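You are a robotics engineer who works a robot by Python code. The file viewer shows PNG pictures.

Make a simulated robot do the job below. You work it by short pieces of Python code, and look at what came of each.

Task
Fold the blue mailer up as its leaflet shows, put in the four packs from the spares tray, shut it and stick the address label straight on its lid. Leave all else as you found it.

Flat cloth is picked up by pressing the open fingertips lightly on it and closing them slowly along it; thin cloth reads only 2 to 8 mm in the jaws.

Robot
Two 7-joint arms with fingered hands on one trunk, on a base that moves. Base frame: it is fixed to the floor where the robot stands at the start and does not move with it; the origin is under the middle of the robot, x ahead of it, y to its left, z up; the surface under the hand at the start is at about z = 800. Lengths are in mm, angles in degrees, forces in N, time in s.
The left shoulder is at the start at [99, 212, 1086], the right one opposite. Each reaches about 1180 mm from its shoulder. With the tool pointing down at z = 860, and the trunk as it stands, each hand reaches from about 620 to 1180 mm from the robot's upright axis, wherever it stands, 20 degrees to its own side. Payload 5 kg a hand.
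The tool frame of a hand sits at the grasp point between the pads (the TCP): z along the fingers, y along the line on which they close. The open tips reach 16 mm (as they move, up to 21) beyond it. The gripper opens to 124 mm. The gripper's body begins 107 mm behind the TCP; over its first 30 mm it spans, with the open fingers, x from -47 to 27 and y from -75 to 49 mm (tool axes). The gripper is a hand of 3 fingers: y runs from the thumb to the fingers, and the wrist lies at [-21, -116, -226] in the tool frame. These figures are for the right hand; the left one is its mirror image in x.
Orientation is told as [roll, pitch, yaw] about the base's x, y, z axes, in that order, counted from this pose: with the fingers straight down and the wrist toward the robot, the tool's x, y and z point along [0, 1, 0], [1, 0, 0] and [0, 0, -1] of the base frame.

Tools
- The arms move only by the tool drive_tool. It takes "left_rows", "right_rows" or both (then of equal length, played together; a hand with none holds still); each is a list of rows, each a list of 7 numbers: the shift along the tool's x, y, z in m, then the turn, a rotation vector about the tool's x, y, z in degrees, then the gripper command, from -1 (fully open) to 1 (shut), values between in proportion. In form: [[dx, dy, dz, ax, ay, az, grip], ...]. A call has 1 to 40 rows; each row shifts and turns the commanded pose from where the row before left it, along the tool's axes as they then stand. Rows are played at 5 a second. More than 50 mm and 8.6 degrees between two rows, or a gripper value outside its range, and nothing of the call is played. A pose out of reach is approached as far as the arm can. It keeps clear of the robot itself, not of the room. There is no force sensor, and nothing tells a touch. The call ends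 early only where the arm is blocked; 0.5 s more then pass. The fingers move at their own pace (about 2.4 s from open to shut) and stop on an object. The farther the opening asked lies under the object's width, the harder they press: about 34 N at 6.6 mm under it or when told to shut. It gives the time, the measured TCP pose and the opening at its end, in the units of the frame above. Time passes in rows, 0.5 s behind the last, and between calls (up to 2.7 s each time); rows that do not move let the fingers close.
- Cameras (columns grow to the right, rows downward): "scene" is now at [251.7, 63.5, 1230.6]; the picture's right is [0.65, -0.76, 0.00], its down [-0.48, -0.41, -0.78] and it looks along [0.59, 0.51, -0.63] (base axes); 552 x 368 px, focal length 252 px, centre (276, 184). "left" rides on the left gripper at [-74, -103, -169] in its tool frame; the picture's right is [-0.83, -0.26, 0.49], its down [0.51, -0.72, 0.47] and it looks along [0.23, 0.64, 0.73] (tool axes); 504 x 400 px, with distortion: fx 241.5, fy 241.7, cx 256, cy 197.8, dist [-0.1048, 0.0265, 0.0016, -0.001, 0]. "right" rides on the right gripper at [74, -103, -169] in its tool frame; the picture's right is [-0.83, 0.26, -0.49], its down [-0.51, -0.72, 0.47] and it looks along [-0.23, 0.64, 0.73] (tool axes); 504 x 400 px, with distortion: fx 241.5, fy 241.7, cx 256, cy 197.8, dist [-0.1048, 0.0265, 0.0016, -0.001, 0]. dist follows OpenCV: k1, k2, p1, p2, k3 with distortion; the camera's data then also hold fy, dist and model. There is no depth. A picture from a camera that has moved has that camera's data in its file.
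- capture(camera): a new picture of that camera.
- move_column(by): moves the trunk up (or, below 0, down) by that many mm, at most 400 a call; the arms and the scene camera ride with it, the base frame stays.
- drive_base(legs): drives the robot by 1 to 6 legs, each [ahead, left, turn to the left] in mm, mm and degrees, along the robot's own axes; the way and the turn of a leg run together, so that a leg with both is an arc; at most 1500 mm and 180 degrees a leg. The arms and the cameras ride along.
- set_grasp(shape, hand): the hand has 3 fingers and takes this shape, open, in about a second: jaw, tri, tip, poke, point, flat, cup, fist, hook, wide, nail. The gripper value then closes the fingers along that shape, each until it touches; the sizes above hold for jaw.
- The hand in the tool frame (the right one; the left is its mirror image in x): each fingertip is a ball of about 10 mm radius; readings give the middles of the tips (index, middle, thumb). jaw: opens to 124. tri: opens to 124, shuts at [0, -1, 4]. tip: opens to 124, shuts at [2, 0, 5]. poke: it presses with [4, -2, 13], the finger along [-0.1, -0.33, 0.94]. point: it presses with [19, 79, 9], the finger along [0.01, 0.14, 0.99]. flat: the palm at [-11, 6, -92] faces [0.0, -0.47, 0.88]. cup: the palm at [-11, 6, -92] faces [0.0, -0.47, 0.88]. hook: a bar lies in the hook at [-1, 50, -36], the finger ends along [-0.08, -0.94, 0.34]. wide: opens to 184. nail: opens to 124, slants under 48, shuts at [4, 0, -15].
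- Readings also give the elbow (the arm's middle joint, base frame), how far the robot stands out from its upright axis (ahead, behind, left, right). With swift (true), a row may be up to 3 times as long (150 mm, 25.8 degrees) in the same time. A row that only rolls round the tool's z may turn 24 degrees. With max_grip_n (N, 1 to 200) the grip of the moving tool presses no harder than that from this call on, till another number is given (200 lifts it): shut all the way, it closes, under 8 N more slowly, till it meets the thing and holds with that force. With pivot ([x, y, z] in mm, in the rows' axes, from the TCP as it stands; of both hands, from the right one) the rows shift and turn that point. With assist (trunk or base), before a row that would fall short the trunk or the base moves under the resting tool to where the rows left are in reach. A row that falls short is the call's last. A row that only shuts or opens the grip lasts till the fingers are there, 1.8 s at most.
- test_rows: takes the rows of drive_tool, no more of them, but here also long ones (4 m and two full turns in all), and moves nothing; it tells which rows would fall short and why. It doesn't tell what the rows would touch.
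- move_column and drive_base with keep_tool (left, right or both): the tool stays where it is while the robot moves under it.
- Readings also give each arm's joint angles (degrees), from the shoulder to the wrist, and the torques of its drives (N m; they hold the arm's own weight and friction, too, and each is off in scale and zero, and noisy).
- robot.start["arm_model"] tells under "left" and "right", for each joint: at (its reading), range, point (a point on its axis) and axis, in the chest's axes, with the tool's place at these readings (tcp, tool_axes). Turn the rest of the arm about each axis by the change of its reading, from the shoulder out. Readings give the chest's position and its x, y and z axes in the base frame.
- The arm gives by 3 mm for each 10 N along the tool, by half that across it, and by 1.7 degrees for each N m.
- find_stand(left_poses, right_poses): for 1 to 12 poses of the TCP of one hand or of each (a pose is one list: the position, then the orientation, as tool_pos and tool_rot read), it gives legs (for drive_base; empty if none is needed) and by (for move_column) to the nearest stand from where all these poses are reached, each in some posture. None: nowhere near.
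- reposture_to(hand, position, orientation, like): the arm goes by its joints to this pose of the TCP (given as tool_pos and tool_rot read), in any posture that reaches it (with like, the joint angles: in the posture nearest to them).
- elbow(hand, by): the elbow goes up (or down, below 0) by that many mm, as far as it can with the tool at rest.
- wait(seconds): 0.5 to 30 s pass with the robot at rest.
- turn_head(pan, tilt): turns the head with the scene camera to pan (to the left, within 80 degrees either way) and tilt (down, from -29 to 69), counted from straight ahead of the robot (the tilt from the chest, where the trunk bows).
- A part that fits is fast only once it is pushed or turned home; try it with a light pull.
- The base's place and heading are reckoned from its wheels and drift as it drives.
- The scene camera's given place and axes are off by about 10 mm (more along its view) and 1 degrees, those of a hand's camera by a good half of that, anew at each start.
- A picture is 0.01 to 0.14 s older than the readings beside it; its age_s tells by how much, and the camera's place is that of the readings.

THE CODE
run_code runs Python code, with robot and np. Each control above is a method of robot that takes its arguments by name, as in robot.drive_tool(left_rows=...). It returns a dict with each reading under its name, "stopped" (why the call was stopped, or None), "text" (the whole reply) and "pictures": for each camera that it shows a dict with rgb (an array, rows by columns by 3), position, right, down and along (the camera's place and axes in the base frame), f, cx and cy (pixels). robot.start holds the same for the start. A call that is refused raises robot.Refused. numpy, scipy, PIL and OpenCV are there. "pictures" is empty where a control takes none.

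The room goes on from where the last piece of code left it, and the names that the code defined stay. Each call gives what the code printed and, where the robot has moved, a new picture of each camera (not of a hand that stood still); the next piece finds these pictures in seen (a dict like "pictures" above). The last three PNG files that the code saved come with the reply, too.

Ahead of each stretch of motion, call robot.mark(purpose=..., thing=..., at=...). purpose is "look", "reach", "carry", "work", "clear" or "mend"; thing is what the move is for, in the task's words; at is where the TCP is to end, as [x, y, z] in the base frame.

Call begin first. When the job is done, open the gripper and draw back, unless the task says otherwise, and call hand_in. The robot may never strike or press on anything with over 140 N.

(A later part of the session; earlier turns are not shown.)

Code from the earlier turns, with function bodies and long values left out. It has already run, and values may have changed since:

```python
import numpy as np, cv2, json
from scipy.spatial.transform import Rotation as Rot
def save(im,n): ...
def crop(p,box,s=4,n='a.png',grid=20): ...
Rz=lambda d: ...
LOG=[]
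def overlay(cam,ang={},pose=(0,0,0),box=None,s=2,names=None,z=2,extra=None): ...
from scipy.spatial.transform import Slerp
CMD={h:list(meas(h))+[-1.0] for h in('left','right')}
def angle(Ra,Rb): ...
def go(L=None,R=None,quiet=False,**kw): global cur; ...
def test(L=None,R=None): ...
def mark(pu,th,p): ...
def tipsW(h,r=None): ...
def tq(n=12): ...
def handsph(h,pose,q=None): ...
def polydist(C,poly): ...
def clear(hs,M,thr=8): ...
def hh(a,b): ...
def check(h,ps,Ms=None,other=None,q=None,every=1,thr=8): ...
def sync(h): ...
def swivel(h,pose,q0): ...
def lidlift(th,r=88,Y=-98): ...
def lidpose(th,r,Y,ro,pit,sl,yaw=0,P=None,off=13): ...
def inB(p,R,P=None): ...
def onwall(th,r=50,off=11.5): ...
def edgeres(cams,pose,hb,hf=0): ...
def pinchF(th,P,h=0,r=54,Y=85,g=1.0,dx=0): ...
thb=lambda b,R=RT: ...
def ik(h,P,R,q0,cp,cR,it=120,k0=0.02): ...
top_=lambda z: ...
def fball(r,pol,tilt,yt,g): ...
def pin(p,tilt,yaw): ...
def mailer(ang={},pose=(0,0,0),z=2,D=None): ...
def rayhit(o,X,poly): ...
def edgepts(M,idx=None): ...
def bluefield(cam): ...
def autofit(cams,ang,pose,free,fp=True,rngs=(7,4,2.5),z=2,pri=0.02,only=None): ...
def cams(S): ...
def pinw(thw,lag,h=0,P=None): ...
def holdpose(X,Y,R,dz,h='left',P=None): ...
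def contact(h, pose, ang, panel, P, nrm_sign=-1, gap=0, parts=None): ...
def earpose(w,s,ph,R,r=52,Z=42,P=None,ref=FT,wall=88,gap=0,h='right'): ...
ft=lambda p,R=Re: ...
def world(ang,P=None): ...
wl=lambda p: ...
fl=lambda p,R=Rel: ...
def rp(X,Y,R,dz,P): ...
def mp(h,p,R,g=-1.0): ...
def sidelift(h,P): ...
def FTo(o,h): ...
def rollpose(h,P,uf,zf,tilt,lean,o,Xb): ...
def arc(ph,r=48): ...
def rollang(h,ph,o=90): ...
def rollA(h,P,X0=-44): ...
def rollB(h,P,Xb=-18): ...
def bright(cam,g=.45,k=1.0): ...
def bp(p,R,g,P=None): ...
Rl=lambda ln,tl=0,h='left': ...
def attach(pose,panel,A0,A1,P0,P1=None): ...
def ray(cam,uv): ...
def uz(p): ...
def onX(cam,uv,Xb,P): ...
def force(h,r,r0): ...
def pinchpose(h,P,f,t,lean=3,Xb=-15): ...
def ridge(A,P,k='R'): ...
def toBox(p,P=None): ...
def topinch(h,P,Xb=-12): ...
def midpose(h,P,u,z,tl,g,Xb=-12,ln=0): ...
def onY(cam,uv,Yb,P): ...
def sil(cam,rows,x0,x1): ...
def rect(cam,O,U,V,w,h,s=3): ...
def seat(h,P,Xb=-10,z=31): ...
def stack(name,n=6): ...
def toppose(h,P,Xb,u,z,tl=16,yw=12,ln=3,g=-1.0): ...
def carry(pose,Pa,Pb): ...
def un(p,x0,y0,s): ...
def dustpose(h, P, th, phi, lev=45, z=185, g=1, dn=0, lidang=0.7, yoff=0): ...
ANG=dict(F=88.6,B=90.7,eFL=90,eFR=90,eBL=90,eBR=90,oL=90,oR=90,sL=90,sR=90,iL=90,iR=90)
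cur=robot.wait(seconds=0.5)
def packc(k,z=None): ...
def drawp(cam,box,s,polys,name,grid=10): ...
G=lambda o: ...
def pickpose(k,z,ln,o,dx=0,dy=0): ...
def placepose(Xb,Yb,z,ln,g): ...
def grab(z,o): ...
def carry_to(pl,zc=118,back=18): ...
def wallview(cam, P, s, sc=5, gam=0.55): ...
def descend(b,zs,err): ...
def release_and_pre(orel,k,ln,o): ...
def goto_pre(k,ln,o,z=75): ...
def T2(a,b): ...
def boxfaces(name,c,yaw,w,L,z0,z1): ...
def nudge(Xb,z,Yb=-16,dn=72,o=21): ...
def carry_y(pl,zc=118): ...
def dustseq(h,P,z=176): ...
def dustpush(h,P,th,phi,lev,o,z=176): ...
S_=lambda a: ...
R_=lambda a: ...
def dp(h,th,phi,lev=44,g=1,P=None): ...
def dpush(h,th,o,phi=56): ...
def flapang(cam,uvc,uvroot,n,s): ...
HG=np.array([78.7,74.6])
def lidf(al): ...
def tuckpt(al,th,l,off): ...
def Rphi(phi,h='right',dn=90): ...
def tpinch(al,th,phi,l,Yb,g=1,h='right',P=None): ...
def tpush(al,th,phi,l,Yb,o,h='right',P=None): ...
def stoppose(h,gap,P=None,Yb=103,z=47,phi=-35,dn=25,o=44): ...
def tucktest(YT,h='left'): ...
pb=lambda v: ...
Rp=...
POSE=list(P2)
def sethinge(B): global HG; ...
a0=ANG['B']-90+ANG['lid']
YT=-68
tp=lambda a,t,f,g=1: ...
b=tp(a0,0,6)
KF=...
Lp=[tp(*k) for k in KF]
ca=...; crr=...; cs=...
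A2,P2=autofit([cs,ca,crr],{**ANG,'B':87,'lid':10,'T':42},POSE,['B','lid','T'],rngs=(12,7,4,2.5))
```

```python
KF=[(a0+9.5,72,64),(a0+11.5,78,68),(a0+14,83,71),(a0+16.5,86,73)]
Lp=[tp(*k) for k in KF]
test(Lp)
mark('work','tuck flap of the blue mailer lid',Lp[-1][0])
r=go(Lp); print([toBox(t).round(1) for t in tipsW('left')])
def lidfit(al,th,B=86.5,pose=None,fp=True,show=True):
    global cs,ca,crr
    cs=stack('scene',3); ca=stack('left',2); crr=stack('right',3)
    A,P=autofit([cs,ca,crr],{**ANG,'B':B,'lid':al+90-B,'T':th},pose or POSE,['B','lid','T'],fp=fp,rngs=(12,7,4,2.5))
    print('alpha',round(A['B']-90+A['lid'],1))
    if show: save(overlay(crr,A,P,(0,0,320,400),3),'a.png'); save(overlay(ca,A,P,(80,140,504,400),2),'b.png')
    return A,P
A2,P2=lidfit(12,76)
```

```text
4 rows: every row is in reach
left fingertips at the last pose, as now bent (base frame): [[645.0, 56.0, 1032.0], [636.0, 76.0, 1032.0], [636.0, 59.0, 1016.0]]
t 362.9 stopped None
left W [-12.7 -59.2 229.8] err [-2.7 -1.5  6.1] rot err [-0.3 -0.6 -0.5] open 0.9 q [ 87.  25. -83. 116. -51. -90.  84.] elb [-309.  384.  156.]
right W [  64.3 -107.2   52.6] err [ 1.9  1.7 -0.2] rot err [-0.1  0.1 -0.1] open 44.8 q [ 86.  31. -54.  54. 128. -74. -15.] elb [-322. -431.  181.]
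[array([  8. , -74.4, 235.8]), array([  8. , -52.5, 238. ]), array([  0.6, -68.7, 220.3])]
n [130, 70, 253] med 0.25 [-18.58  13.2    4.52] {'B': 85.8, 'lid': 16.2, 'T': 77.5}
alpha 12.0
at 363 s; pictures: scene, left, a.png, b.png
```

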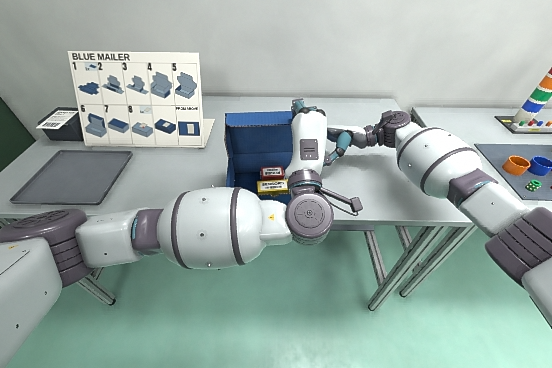

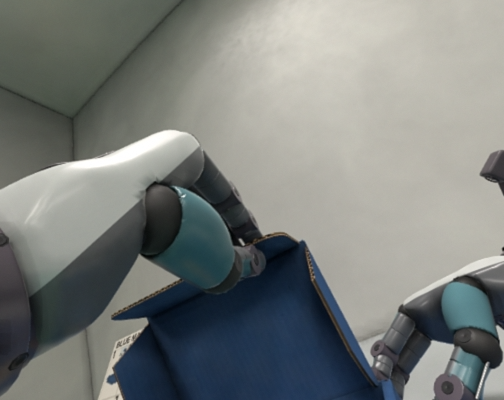

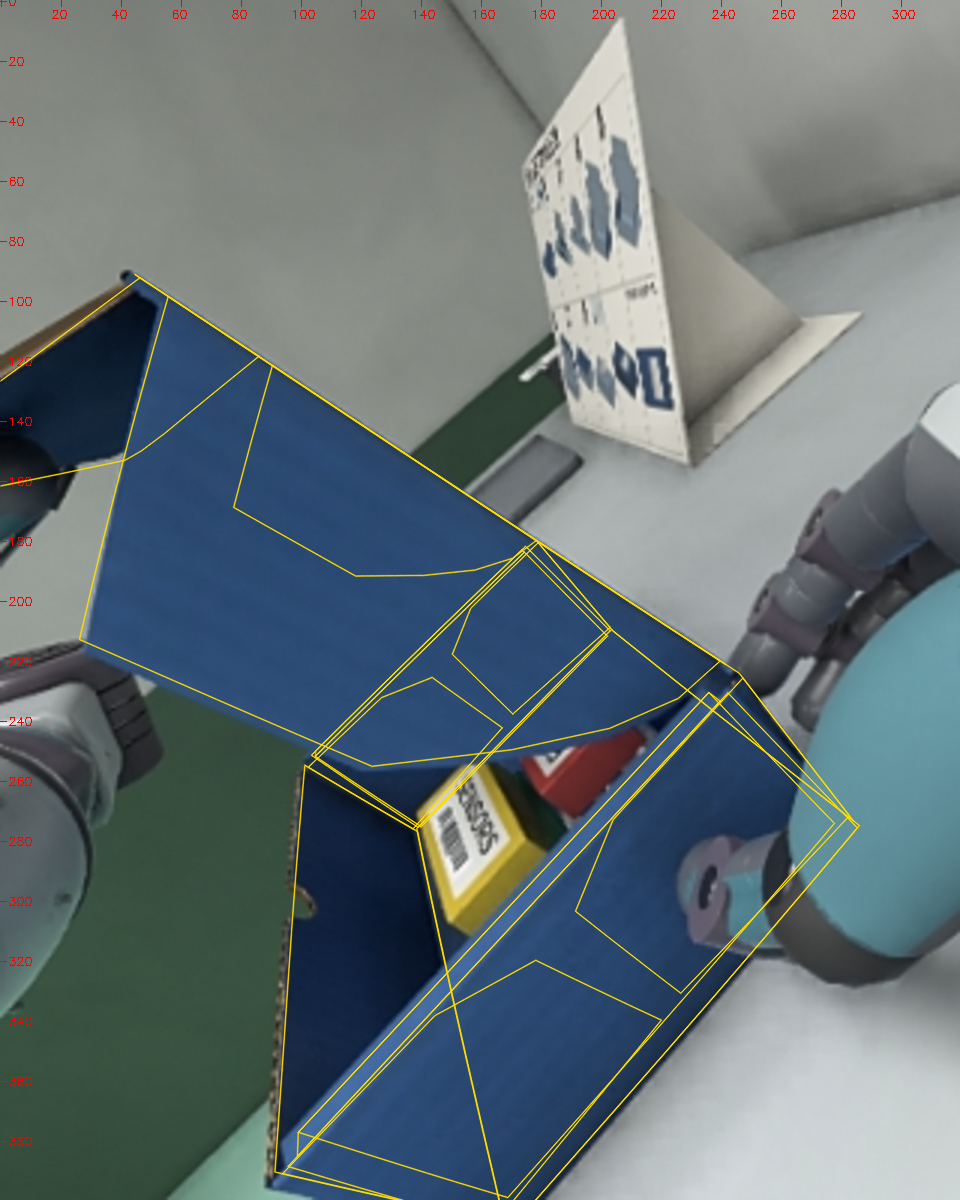

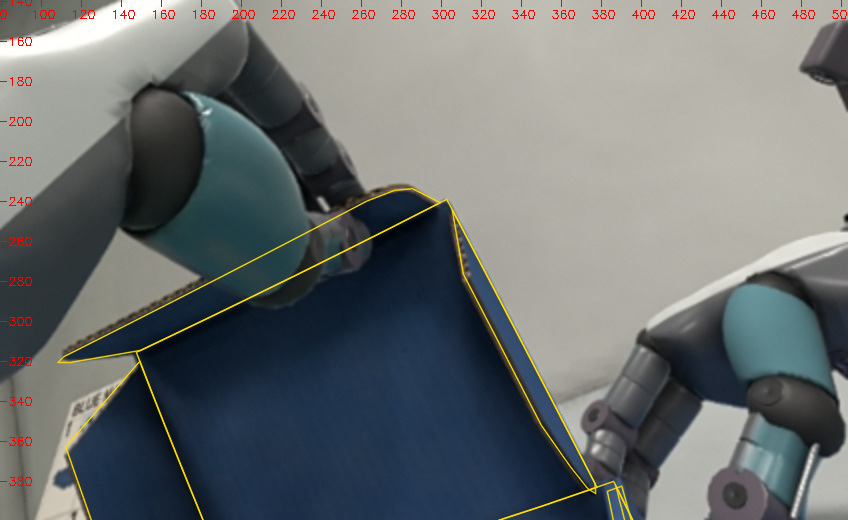

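```python
POSE=[-19.3,11.0,4.5]; ANG.update(B=86); sethinge(86)
t=toBox(tipsW('left')[:2].mean(0)); print(t.round(1), tuckpt(12,77.5,45,10.5))
YT=float(toBox(CMD['left'][0])[1])
LV=dict(l0=45.0,d0=16.5)
def tq(al,th,phi,o,deep=7):
    l=LV['l0']-10*np.radians(al+th-phi-LV['d0'])
    c=tuckpt(al,th,l,11.3-deep); R=Rphi(phi,'left')
    return inB(np.array([c[0],YT,c[1]])-R@np.array([0,o/2+10.5,5.2]),R,POSE)+[G(o)]
SQ=[(13,80,73,9),(15,82,73,18),(18,84,73,27),(22,86,73,36),(27,88,73,38),(32,89,73,38),(36,90,73,38)]
Lp=[tq(*k) for k in SQ]; print((Lp[0][0]-CMD['left'][0]).round(1)); test(Lp)
mark('work','lid of the blue mailer',Lp[-1][0])
r=go(Lp); print([toBox(t).round(1) for t in tipsW('left')])
A2,P2=lidfit(36,90)
```

```text
[  7.2 -64.6 236.9] [  7.19 237.12]
[-8.3 -0.7 -8.9]
7 rows: every row is in reach
left fingertips at the last pose, as now bent (base frame): [[591.0, 32.0, 962.0], [582.0, 53.0, 962.0], [582.0, 35.0, 945.0]]
t 364.8 stopped None
left W [-69.8 -63.7 158.9] err [-1.9 -1.6  4.8] rot err [-0.5 -0.5 -0.3] open 44.3 q [ 81.  25. -89. 117. -60. -94.  87.] elb [-338.  381.  119.]
right W [  64.3 -106.9   52.7] err [ 2.   2.  -0.1] rot err [-0.1  0.1 -0.1] open 45.0 q [ 86.  31. -54.  54. 128. -74. -15.] elb [-322. -430.  182.]
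[array([-43.6, -79. , 187.9]), array([-41.8, -56.2, 191.1]), array([-61.6, -71.3, 129.1])]
n [173, 141, 186] med 0.3 [-19.    11.61   4.8 ] {'B': 87.9, 'lid': 34.9, 'T': 96.2}
alpha 32.7
at 366 s; pictures: scene, left, a.png, b.png
```

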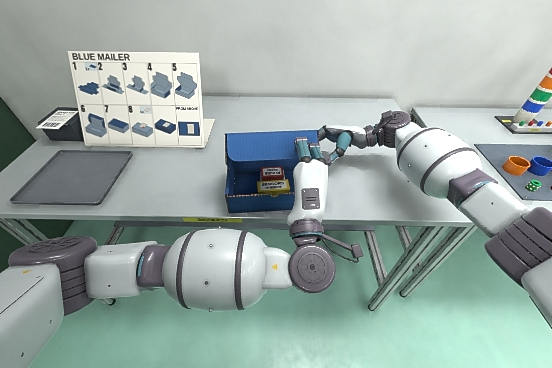

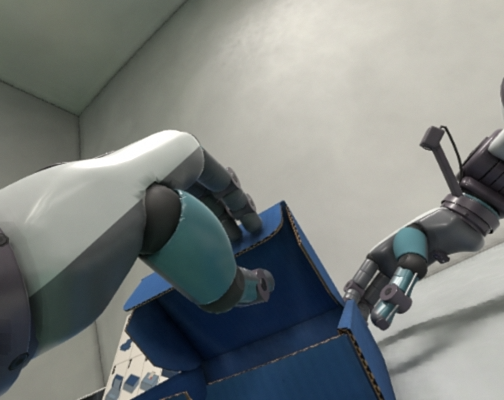

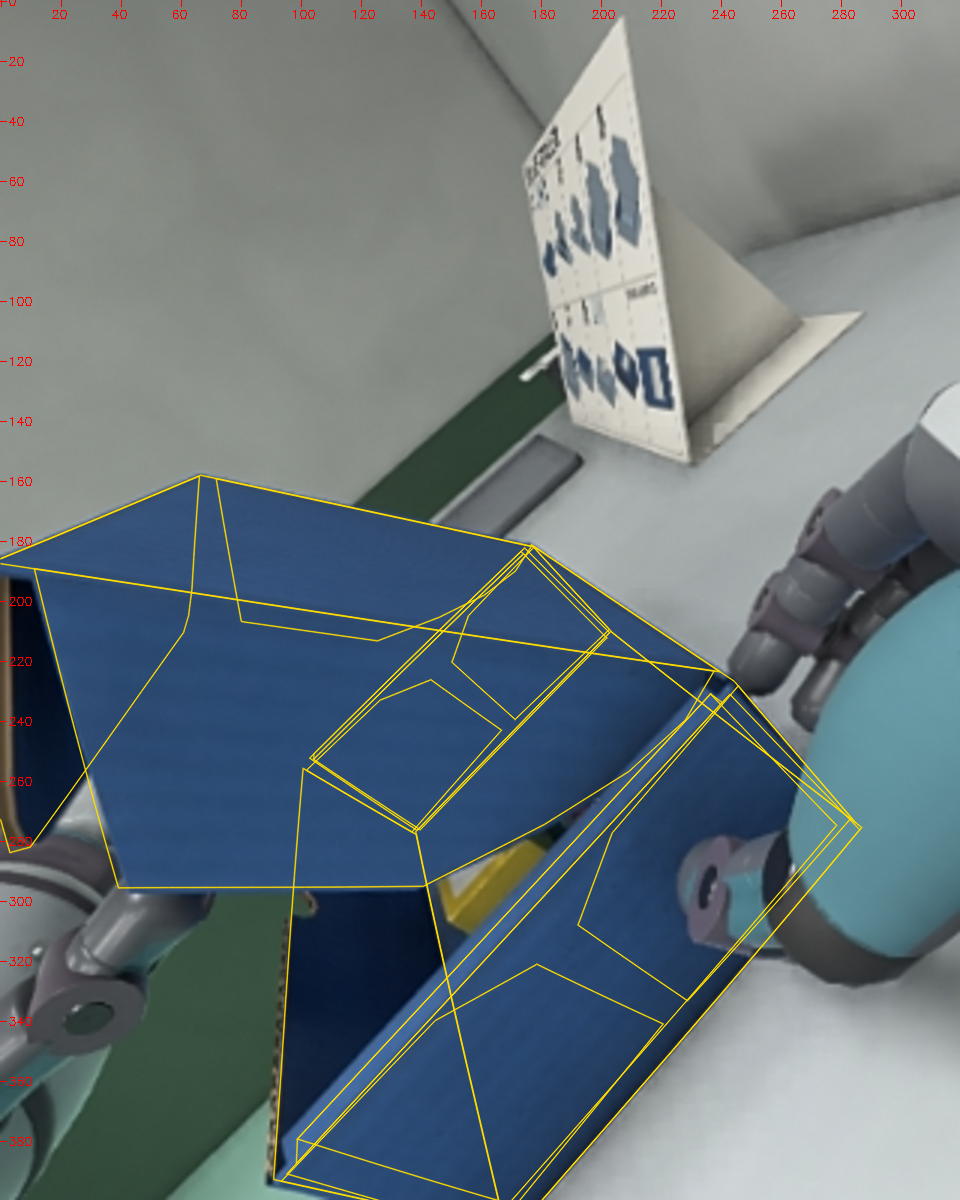

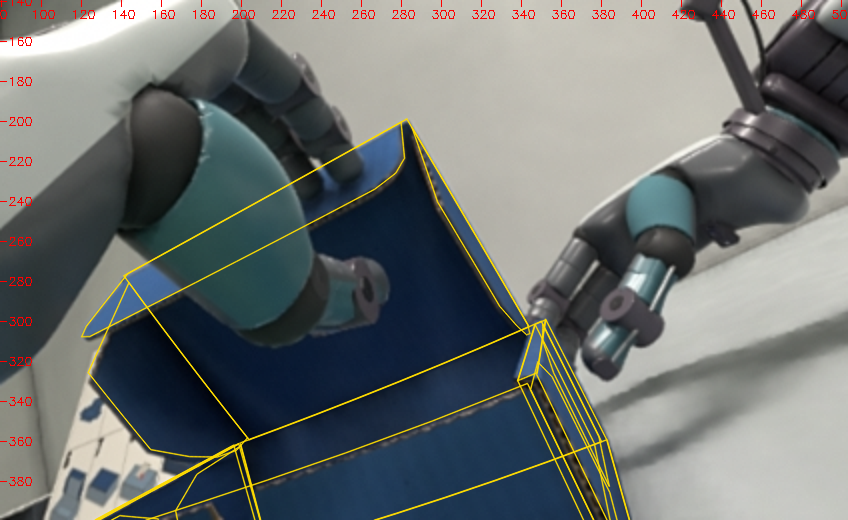

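```python
def rebase(A,P):
    global POSE,OFF
    POSE=list(P); ANG.update(B=A['B']); sethinge(A['B']); al=A['B']-90+A['lid']; th=A['T']
    p,R,g=CMD['left']; o=62*(1-g); c=toBox(p+R@np.array([0,o/2+10.5,5.2]))[[0,2]]; ma=toBox(tipsW('left')[:2].mean(0))[[0,2]]
    t,m=lidf(al+th); c0=tuckpt(al,th,0,0); phi=np.degrees(np.arcsin(-(R[:,2]@[0,0,-1])*-1)); phi=90-phi
    OFF=dict(l=(c-c0)@t,n=(c-c0)@m,d=al+th-phi); print('cmd',{k:round(v,1) for k,v in OFF.items()},'meas l,n',round((ma-c0)@t,1),round((ma-c0)@m,1),'phi',round(phi,1))
def tq(al,th,phi,o=38,dn=0):
    c=tuckpt(al,th,OFF['l']-10*np.radians(al+th-phi-OFF['d']),OFF['n']+dn); R=Rphi(phi,'left')
    return inB(np.array([c[0],YT,c[1]])-R@np.array([0,o/2+10.5,5.2]),R,POSE)+[G(o)]
rebase(A2,[-19.2,11.3,4.6])
SQ=[(37,96,72,38,.3),(42,96,71,38,.8),(47,97,69.5,38,1.3),(51.5,98.5,68,38,1.8),(55,100,67,38,2.2)]
Lp=[tq(*k) for k in SQ]; print((Lp[0][0]-CMD['left'][0]).round(1))
# the stop follows the back wall by 2.5 mm
p,R,g=CMD['right']; Rp=[[p+Rz(POSE[2])@np.array([-2.5,0,0]),R,g]]
test(Lp,Rp)
mark('work','lid of the blue mailer',Lp[-1][0])
r=go(Lp,Rp); print([toBox(t).round(1) for t in tipsW('left')])
A2,P2=lidfit(55,100,B=88.5); save(overlay(cs,A2,P2,(200,120,350,230),6),'c.png')
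```

```text
cmd {'l': np.float64(45.5), 'n': np.float64(5.5), 'd': np.float64(55.9)} meas l,n 41.6 13.6 phi 73.0
[-7.6 -0.4 -8.2]
5 rows: every row is in reach
left fingertips at the last pose, as now bent (base frame): [[572.0, 21.0, 929.0], [563.0, 42.0, 931.0], [547.0, 18.0, 878.0]]
right fingertips at the last pose, as now bent (base frame): [[728.0, 65.0, 859.0], [737.0, 58.0, 837.0], [699.0, 6.0, 851.0]]
t 367.1 stopped None
left W [-101.2  -67.6  108.4] err [-2.5 -3.2  2.9] rot err [-0.3 -0.5 -0.2] open 38.7 q [ 77.  24. -90. 118. -58. -96.  86.] elb [-357.  378.   92.]
right W [  61.1 -108.8   53.6] err [1.3 0.2 0.8] rot err [-0.1  0.1 -0.1] open 44.8 q [ 86.  31. -54.  54. 128. -74. -14.] elb [-324. -433.  179.]
[array([-71.9, -80. , 134.2]), array([-74.6, -55.6, 133. ]), array([-96.5, -72.7,  79.3])]
n [227, 182, 147] med 0.25 [-19.08  13.08   5.09] {'B': 87.3, 'lid': 56.7, 'T': 100.1}
alpha 54.0
at 367 s; pictures: scene, left, a.png, b.png, c.png
```

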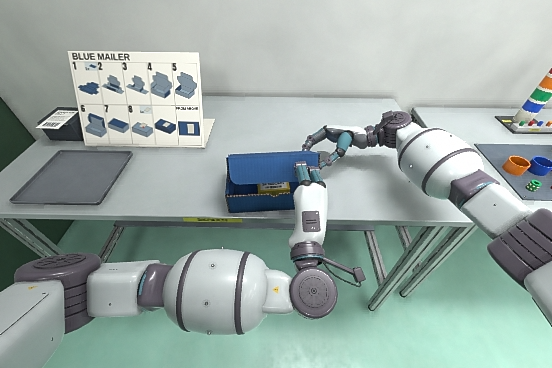

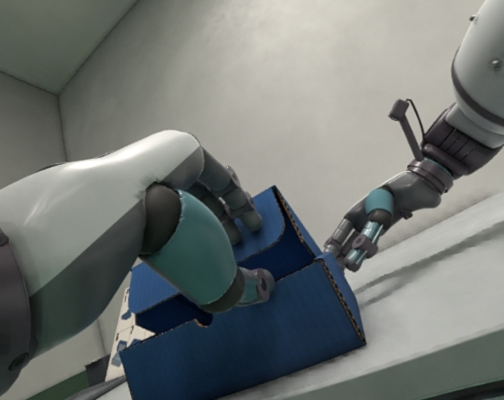

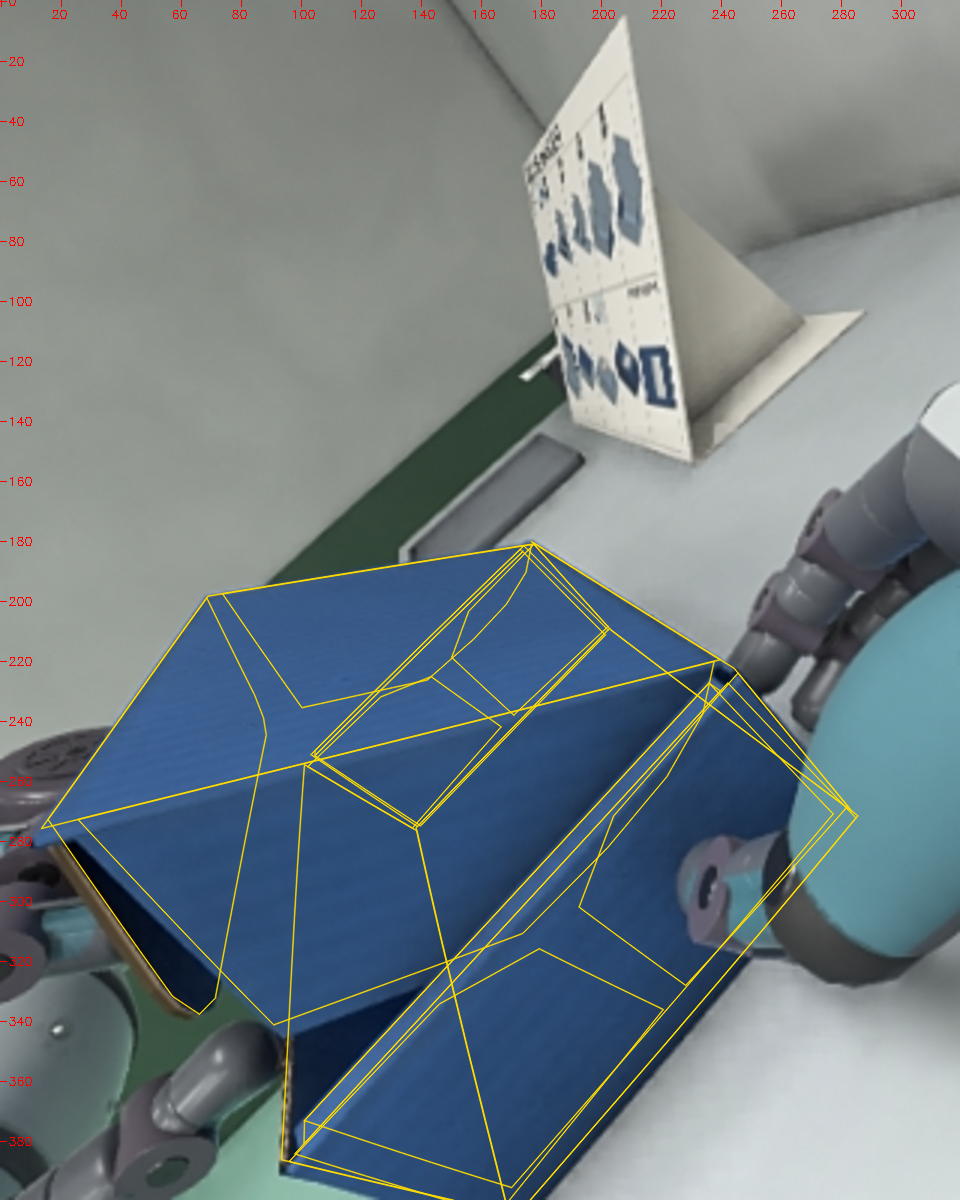

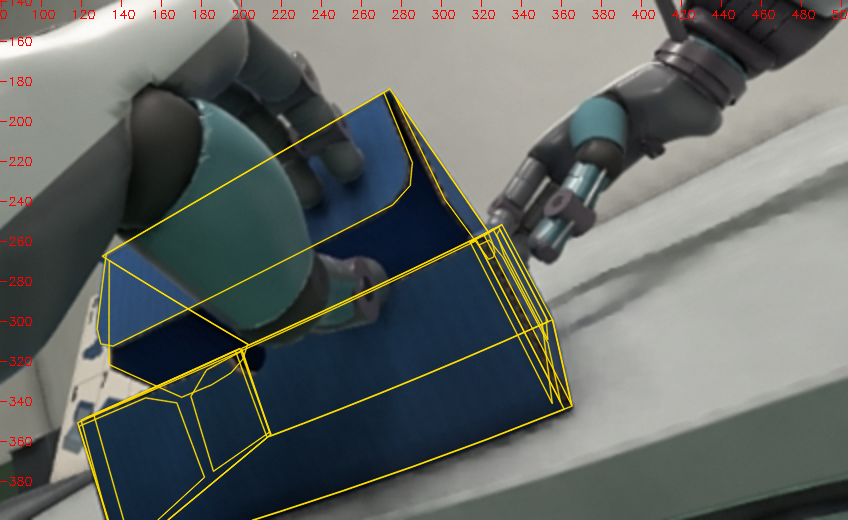

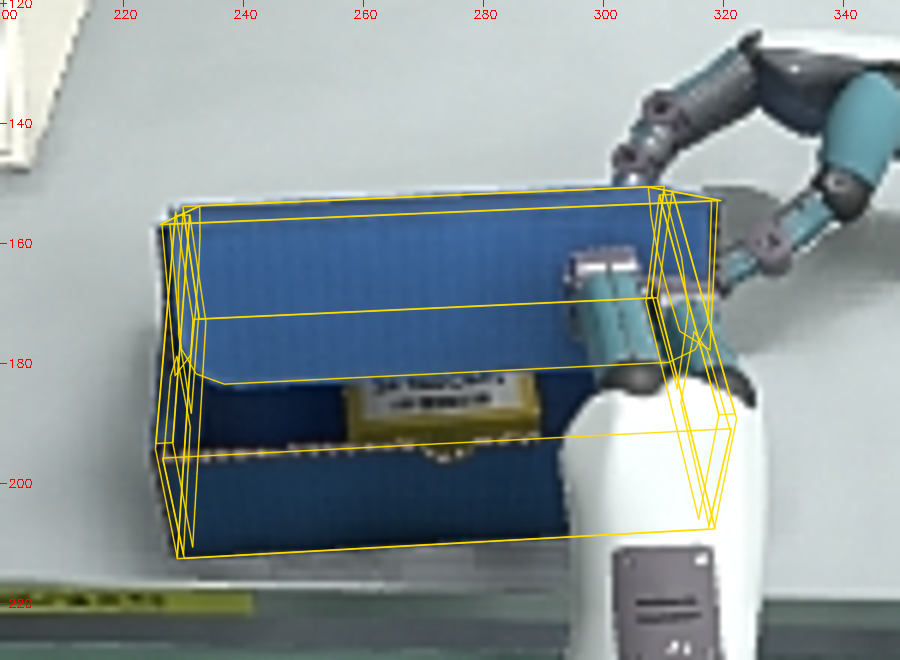

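```python
rebase(A2,[-19.1,12.5,4.9])
SQ=[(57,101.5,64.5),(60.5,103,62.5),(64,103.5,61.5),(67.5,103,61),(70.5,102,61),(72.5,100.5,61)]
Lp=[tq(*k) for k in SQ]; print((Lp[0][0]-CMD['left'][0]).round(1))
print([toBox(b[0]+b[1]@np.array([0,29.5,5.2])).round(1) for b in Lp[-3:]],[toBox(b[0]+b[1]@np.array([0,-30,3])).round(1) for b in Lp])
test(Lp)
mark('work','lid of the blue mailer',Lp[-1][0])
r=go(Lp); print([toBox(t).round(1) for t in tipsW('left')])
A2,P2=lidfit(72,100,B=88); save(crop(cs,(200,120,350,230),6,None),'c.png')
```

```text
cmd {'l': np.float64(43.3), 'n': np.float64(8.7), 'd': np.float64(87.1)} meas l,n 42.5 13.9 phi 67.0
[-2.5  0.5 -6.8]
[array([-75.7, -69.1,  96.5]), array([-77.3, -69.1,  88.8]), array([-78.7, -69.1,  83.6])] [array([-98.6, -69.1,  70.3]), array([-101.7,  -69.1,   62.5]), array([-104.2,  -69.1,   54.1]), array([-106.5,  -69.1,   45.5]), array([-108.1,  -69.1,   37.8]), array([-109.4,  -69.1,   32.6])]
6 rows: every row is in reach
left fingertips at the last pose, as now bent (base frame): [[564.0, 18.0, 885.0], [553.0, 39.0, 884.0], [533.0, 13.0, 834.0]]
t 368.8 stopped None
left W [-112.6  -68.5   62.3] err [-2.2 -3.8  2. ] rot err [-0.6 -0.3 -0.4] open 39.3 q [ 74.  24. -90. 118. -54. -96.  87.] elb [-375.  376.   77.]
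right W [  61.6 -109.    53.3] err [1.8 0.1 0.5] rot err [ 0.   0.1 -0.1] open 44.0 q [ 86.  31. -54.  54. 128. -74. -14.] elb [-325. -433.  182.]
[array([-82. , -81.4,  84.7]), array([-84. , -56.2,  85.2]), array([-111.7,  -73.4,   34.3])]
n [264, 115, 171] med 0.43 [-17.23  11.66   5.03] {'B': 88.7, 'lid': 68.7, 'T': 103.8}
alpha 67.5
at 369 s; pictures: scene, left, a.png, b.png, c.png
```

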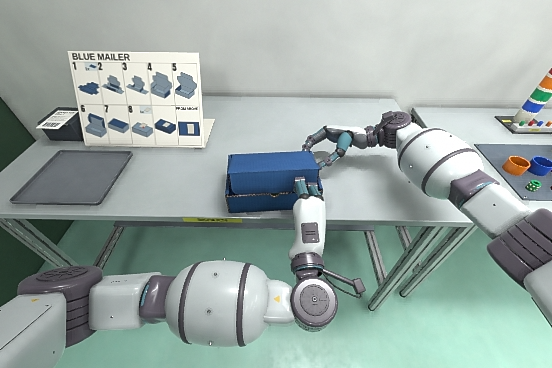

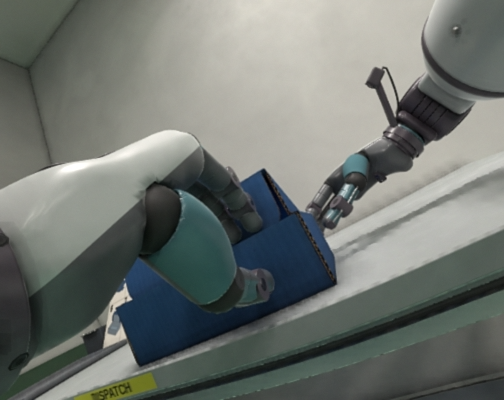

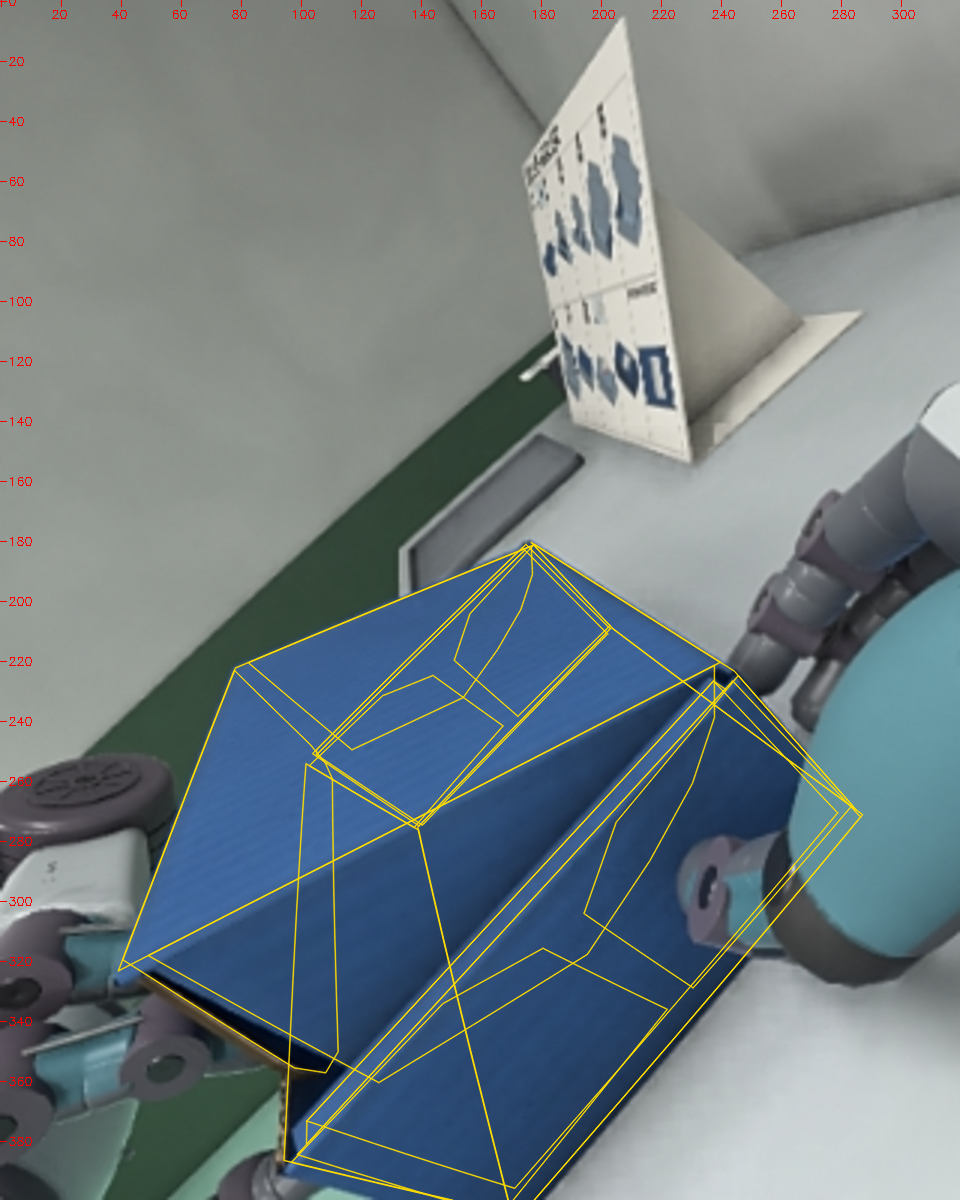

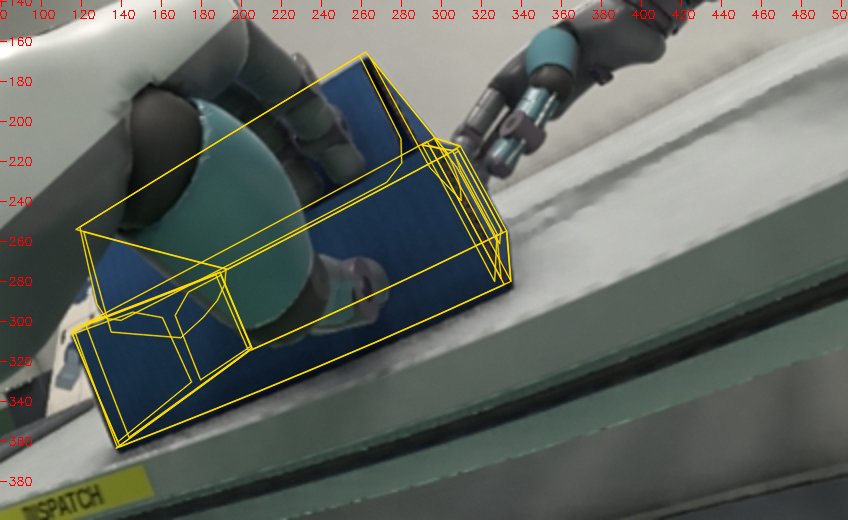

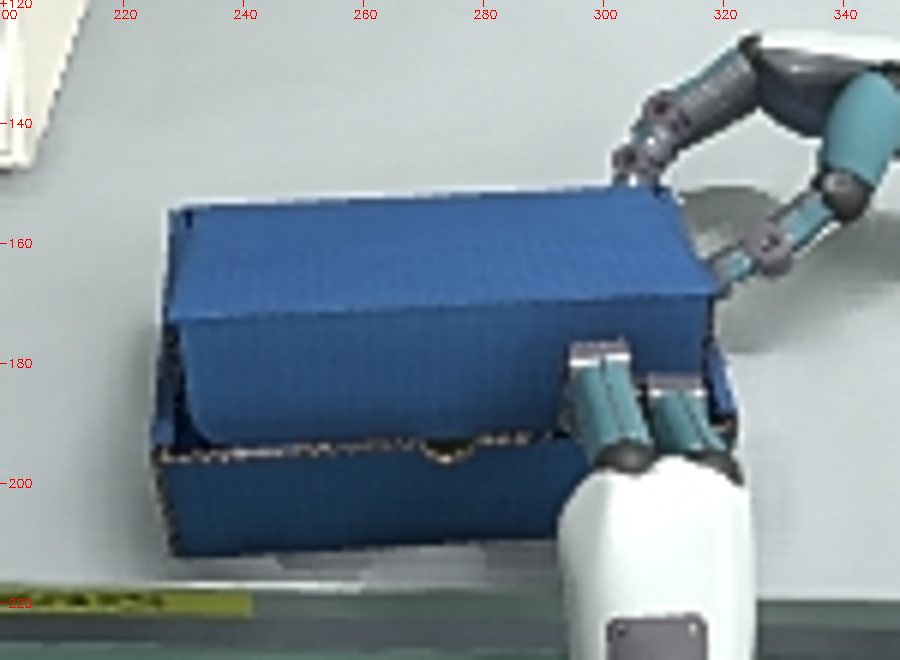

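```python
POSE=[-17.8,11.9,5.0]; ANG.update(B=88.7,lid=68.7,T=103.8); M=world(ANG,POSE)
p,R,g=CMD['right']; pB=toBox(p); RB=Rz(-POSE[2])@R
tipsT=lambda o: np.array([(8.5,o/2+10.5,5),(-15.5,o/2+10.5,5),(0,-o/2-10.5,3)])
T0=pB+tipsT(44)@RB.T; print(T0.round(1), RB.round(2)); Xc=T0[:2,0].min()
def kf(y,z,o,Ym,zm):
    y=np.array(y,float); y/=np.linalg.norm(y); z=np.array(z,float); z-=y*(z@y); z/=np.linalg.norm(z); return [np.c_[np.cross(y,z),y,z],o,Ym,zm]
def kpose(Rb,o,Ym,zm):
    T=tipsT(o)@Rb.T; pos=np.array([Xc-T[:2,0].min(),Ym-T[1,1],zm-T[1,2]]); return inB(pos,Rb,POSE)+[G(o)]
KK=[[RB,44,T0[1,1],T0[1,2]],kf((0.62,0.42,-0.66),(-0.5,0.8,-0.3),62,-104,46),kf((0.70,-0.03,-0.71),(-0.25,0.93,-0.3),80,-100,48),kf((0.80,-0.07,-0.60),(-0.15,0.95,-0.3),80,-100,46)]
def kpath(KK,ds=7.5):
    out=[]
    for a,b in zip(KK,KK[1:]):
        n=max(2,int(np.ceil(angle(a[0],b[0])/ds))); sl=Slerp([0,1],Rot.from_matrix([a[0],b[0]]))
        for u in np.arange(1,n+1)/n: out.append(kpose(sl(u).as_matrix(),*[a[i]*(1-u)+b[i]*u for i in (1,2,3)]))
    return out
Rp=kpath(KK)
for b in Rp: print(toBox(b[0]+b[1]@tipsT(62*(1-b[2]))[2]).round(0),clear(handsph('right',b),M,6))
check('right',Rp,other=handsph('left',CMD['left']),every=4); test(None,Rp+[[Rp[-1][0]+[0,0,-30],Rp[-1][1],Rp[-1][2]]])
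```

```text
[[  89.  -102.2   58.4]
 [  94.7 -110.6   36.7]
 [  38.4 -143.4   51.6]] [[-0.24  0.83 -0.51]
 [ 0.35  0.56  0.75]
 [ 0.91  0.   -0.42]]
[  35. -142.   61.] B/idx:-4 B/mid:-0 lid/idx:4 eBR/mid:4
[  33. -141.   71.] B/idx:-4 B/mid:-3 lid/idx:3 eBR/mid:3 oR/thb:6 iR/mid:4
[  34. -139.   82.] B/idx:-2 B/mid:-3 lid/idx:3 eBR/mid:3 oR/thb:5 sR/thb:5 iR/mid:5
[  36. -137.   92.] B/idx:1 B/mid:-3 lid/idx:5 eBR/mid:4 iR/mid:5
[  40. -135.  103.] B/idx:3 B/mid:-3 eBR/mid:5 iR/mid:6
[  45. -132.  113.] B/idx:6 B/mid:-3
[  40. -124.  117.] B/mid:-3
[  35. -115.  122.] B/mid:-3
[  31. -104.  126.] B/mid:-3
[ 29. -93. 130.] B/mid:-3 eBR/mid:6
[ 23. -91. 125.] B/mid:-3 eBR/mid:5
[ 18. -90. 119.] B/mid:-3 lid/thb:4 eBR/mid:4
0 [ 91.  33. -66.  55. 135. -72.  -9.]  29  | hands thb/idx:113
4 [ 94.  28. -62.  49. 123. -85.  21.]  30  | hands thb/idx:115
8 [ 90.  39. -61.  73. 111. -66.  55.]  49  | hands thb/idx:103
11 [ 87.  46. -64.  88. 102. -48.  67.]  56  | hands thb/idx:85
13 rows: every row is in reach
right fingertips at the last pose, as now bent (base frame): [[724.0, 75.0, 845.0], [714.0, 61.0, 828.0], [672.0, 52.0, 878.0]]
at 369 s; pictures: scene
```

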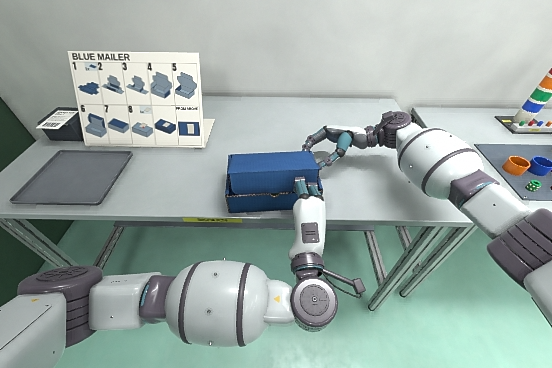

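```python
KK=[KK[0],kf((0.64,0.40,-0.65),(-0.5,0.8,-0.3),60,-104,46),kf((0.73,0.0,-0.68),(-0.25,0.93,-0.3),80,-100,48),kf((0.84,-0.07,-0.54),(-0.15,0.95,-0.3),80,-100,46)]
Rp=kpath(KK,8.2)
print([toBox(b[0]+b[1]@tipsT(62*(1-b[2]))[2]).round(0).tolist() for b in Rp])
mark('work','lid of the blue mailer',Rp[-1][0])
r=go(None,Rp); print([toBox(t).round(1) for t in tipsW('right')],[toBox(t).round(1) for t in tipsW('left')])
A2,P2=lidfit(68,103,B=88.7,show=False); save(overlay(crr,A2,P2,s=2),'a.png'); save(crop(cs,(200,120,350,230),6,None),'c.png'); save(overlay(ca,A2,P2,(80,140,504,400),2),'b.png')
```

```text
[[35.0, -142.0, 61.0], [33.0, -140.0, 71.0], [34.0, -138.0, 81.0], [36.0, -136.0, 91.0], [40.0, -133.0, 101.0], [45.0, -130.0, 111.0], [39.0, -123.0, 115.0], [34.0, -115.0, 120.0], [29.0, -106.0, 124.0], [25.0, -96.0, 128.0], [19.0, -93.0, 121.0], [13.0, -90.0, 113.0]]
t 371.7 stopped None
left W [-110.3  -68.2   61.1] err [ 0.1 -3.5  0.8] rot err [-0.4  0.1 -0.1] open 39.8 q [ 74.  24. -90. 118. -54. -97.  87.] elb [-372.  378.   77.]
right W [ 45.5 -80.6  88.9] err [-0.4 -1.6  2. ] rot err [-0.1 -0.   0.1] open 80.2 q [ 92.  48. -72.  89. 107. -40.  63.] elb [-383. -547.  246.]
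[array([100.7, -93.5,  67.5]), array([  89.6, -101.5,   47.2]), array([ 11.7, -91.1, 116.7])] [array([-81. , -81. ,  83.2]), array([-83. , -55.2,  83.9]), array([-110.9,  -72.4,   33.2])]
n [232, 118, 86] med 0.28 [-17.3   14.85   5.42] {'B': 89.2, 'lid': 68.0, 'T': 103.2}
alpha 67.2
at 372 s; pictures: scene, right, a.png, c.png, b.png
```

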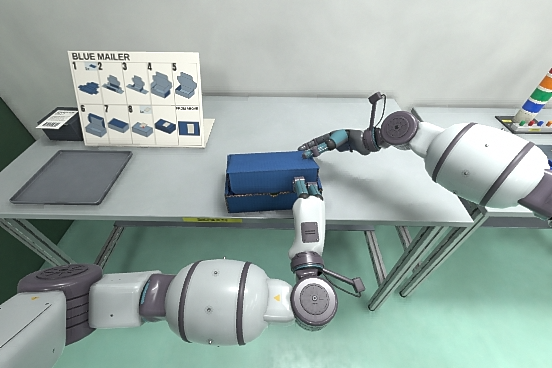

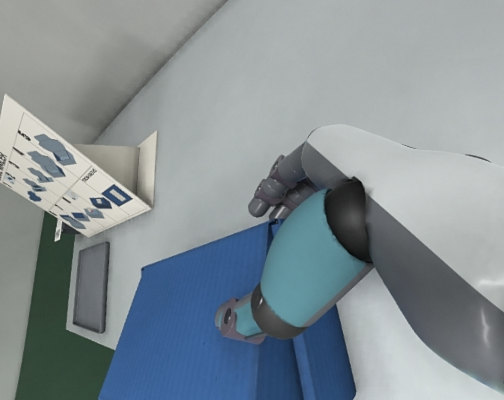

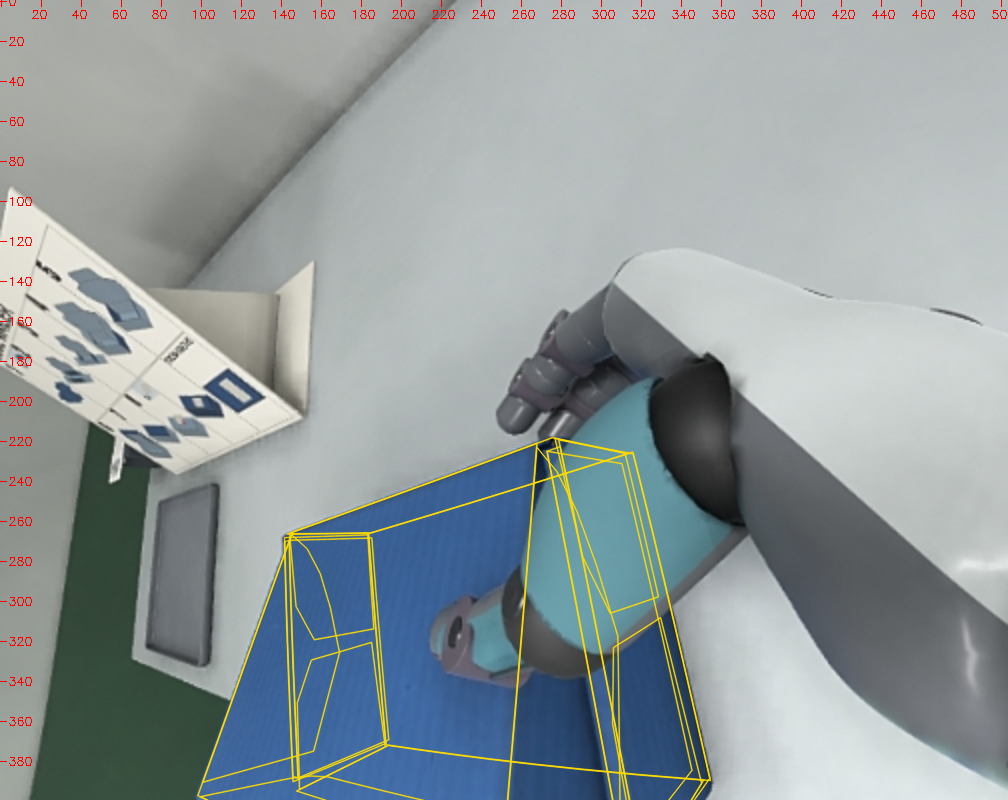

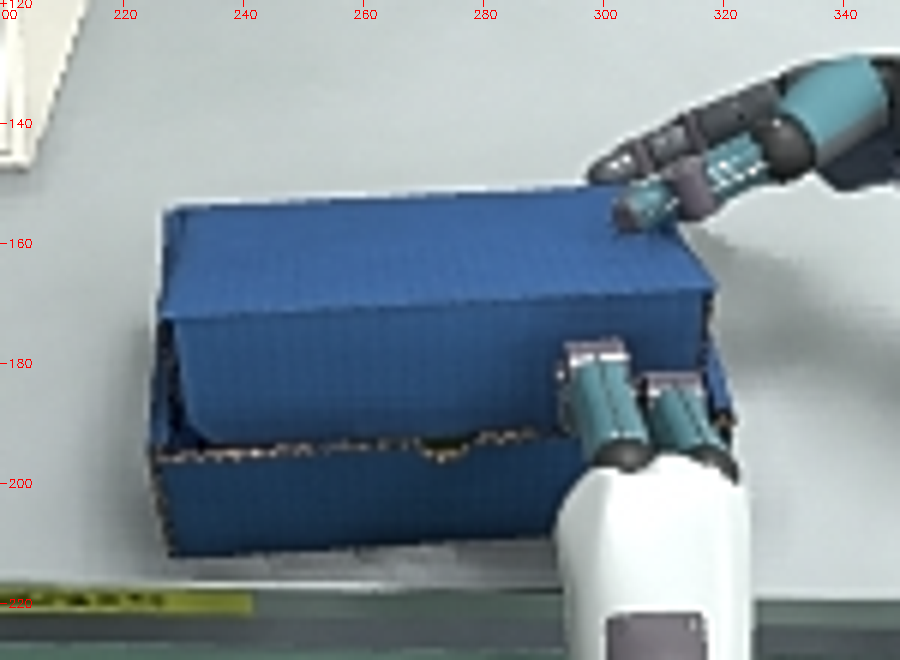

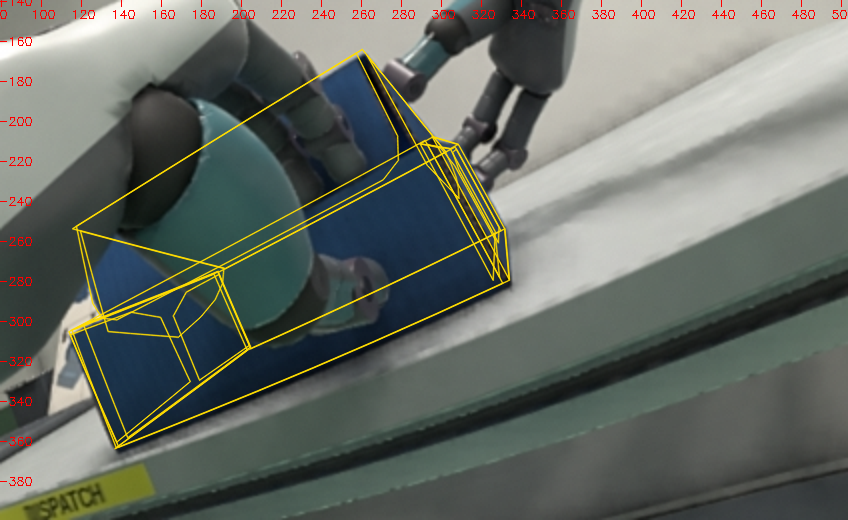

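```python
RU=cur
Xc0=Xc; out=[]
Rb0,o0=KK[-1][0],80; Rb1=kf((0.94,-0.07,-0.335),(-0.08,0.95,-0.3),80,0,0)[0]; sl=Slerp([0,1],Rot.from_matrix([Rb0,Rb1]))
th0=toBox(CMD['right'][0]+CMD['right'][1]@tipsT(80)[2]); print(th0)
for z,X in [(111,12),(107,10.5),(101,8.5),(95,6.5),(89,5),(84,4),(80,3.5)]:
    u=(th0[2]-z)/(th0[2]-80); Rb=sl(u).as_matrix(); out.append(inB(np.array([X,th0[1],z])-Rb@tipsT(80)[2],Rb,POSE)+[G(80)])
    print((toBox(out[-1][0])+tipsT(80)[1]@Rb.T).round(0),end=' ')
p,R,g=CMD['left']; ex=Rz(POSE[2])@np.array([1.,0,0])
Lp=[[p+ex*dx+[0,0,dz],R,g] for dx,dz in [(-4,0),(-10,1),(-18,5),(-26,12),(-32,22)]]
mark('work','lid of the blue mailer',out[-1][0])
r=go(Lp,out); print([toBox(t).round(1) for t in tipsW('right')])
A2,P2=lidfit(88,92,B=89,show=False); save(crop(crr,(0,0,504,400),2,None),'a.png'); save(crop(cs,(200,120,350,230),6,None),'c.png'); save(crop(bright(ca,.7,1.2),(80,140,400,400),3,None),'b.png')
```

```text
[ 12.72 -89.7  113.22]
[  89. -100.   45.] [  90. -100.   43.] [  90. -100.   40.] [  91. -100.   38.] [  91. -100.   35.] [  92. -100.   33.] [  93. -100.   32.] t 374.2 stopped None
left W [-140.4  -69.8   84.1] err [ 1.8 -2.3  1.8] rot err [-0.5  0.2 -0.2] open 39.8 q [ 73.  24. -89. 122. -56. -99.  82.] elb [-381.  373.   66.]
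right W [ 41.9 -80.6  65.3] err [ 0.4 -1.3  1.3] rot err [-0.1  0.5  0.3] open 80.2 q [ 84.  49. -68.  92. 106. -29.  51.] elb [-407. -549.  213.]
[array([100.7, -93.2,  54.5]), array([  91.3, -100. ,   33.3]), array([  3. , -90.6,  81.4])]
n [244, 165, 118] med 0.37 [-21.15  14.5    5.09] {'B': 87.2, 'lid': 95.3, 'T': 82.1}
alpha 92.5
at 374 s; pictures: scene, right, left, a.png, c.png, b.png
```

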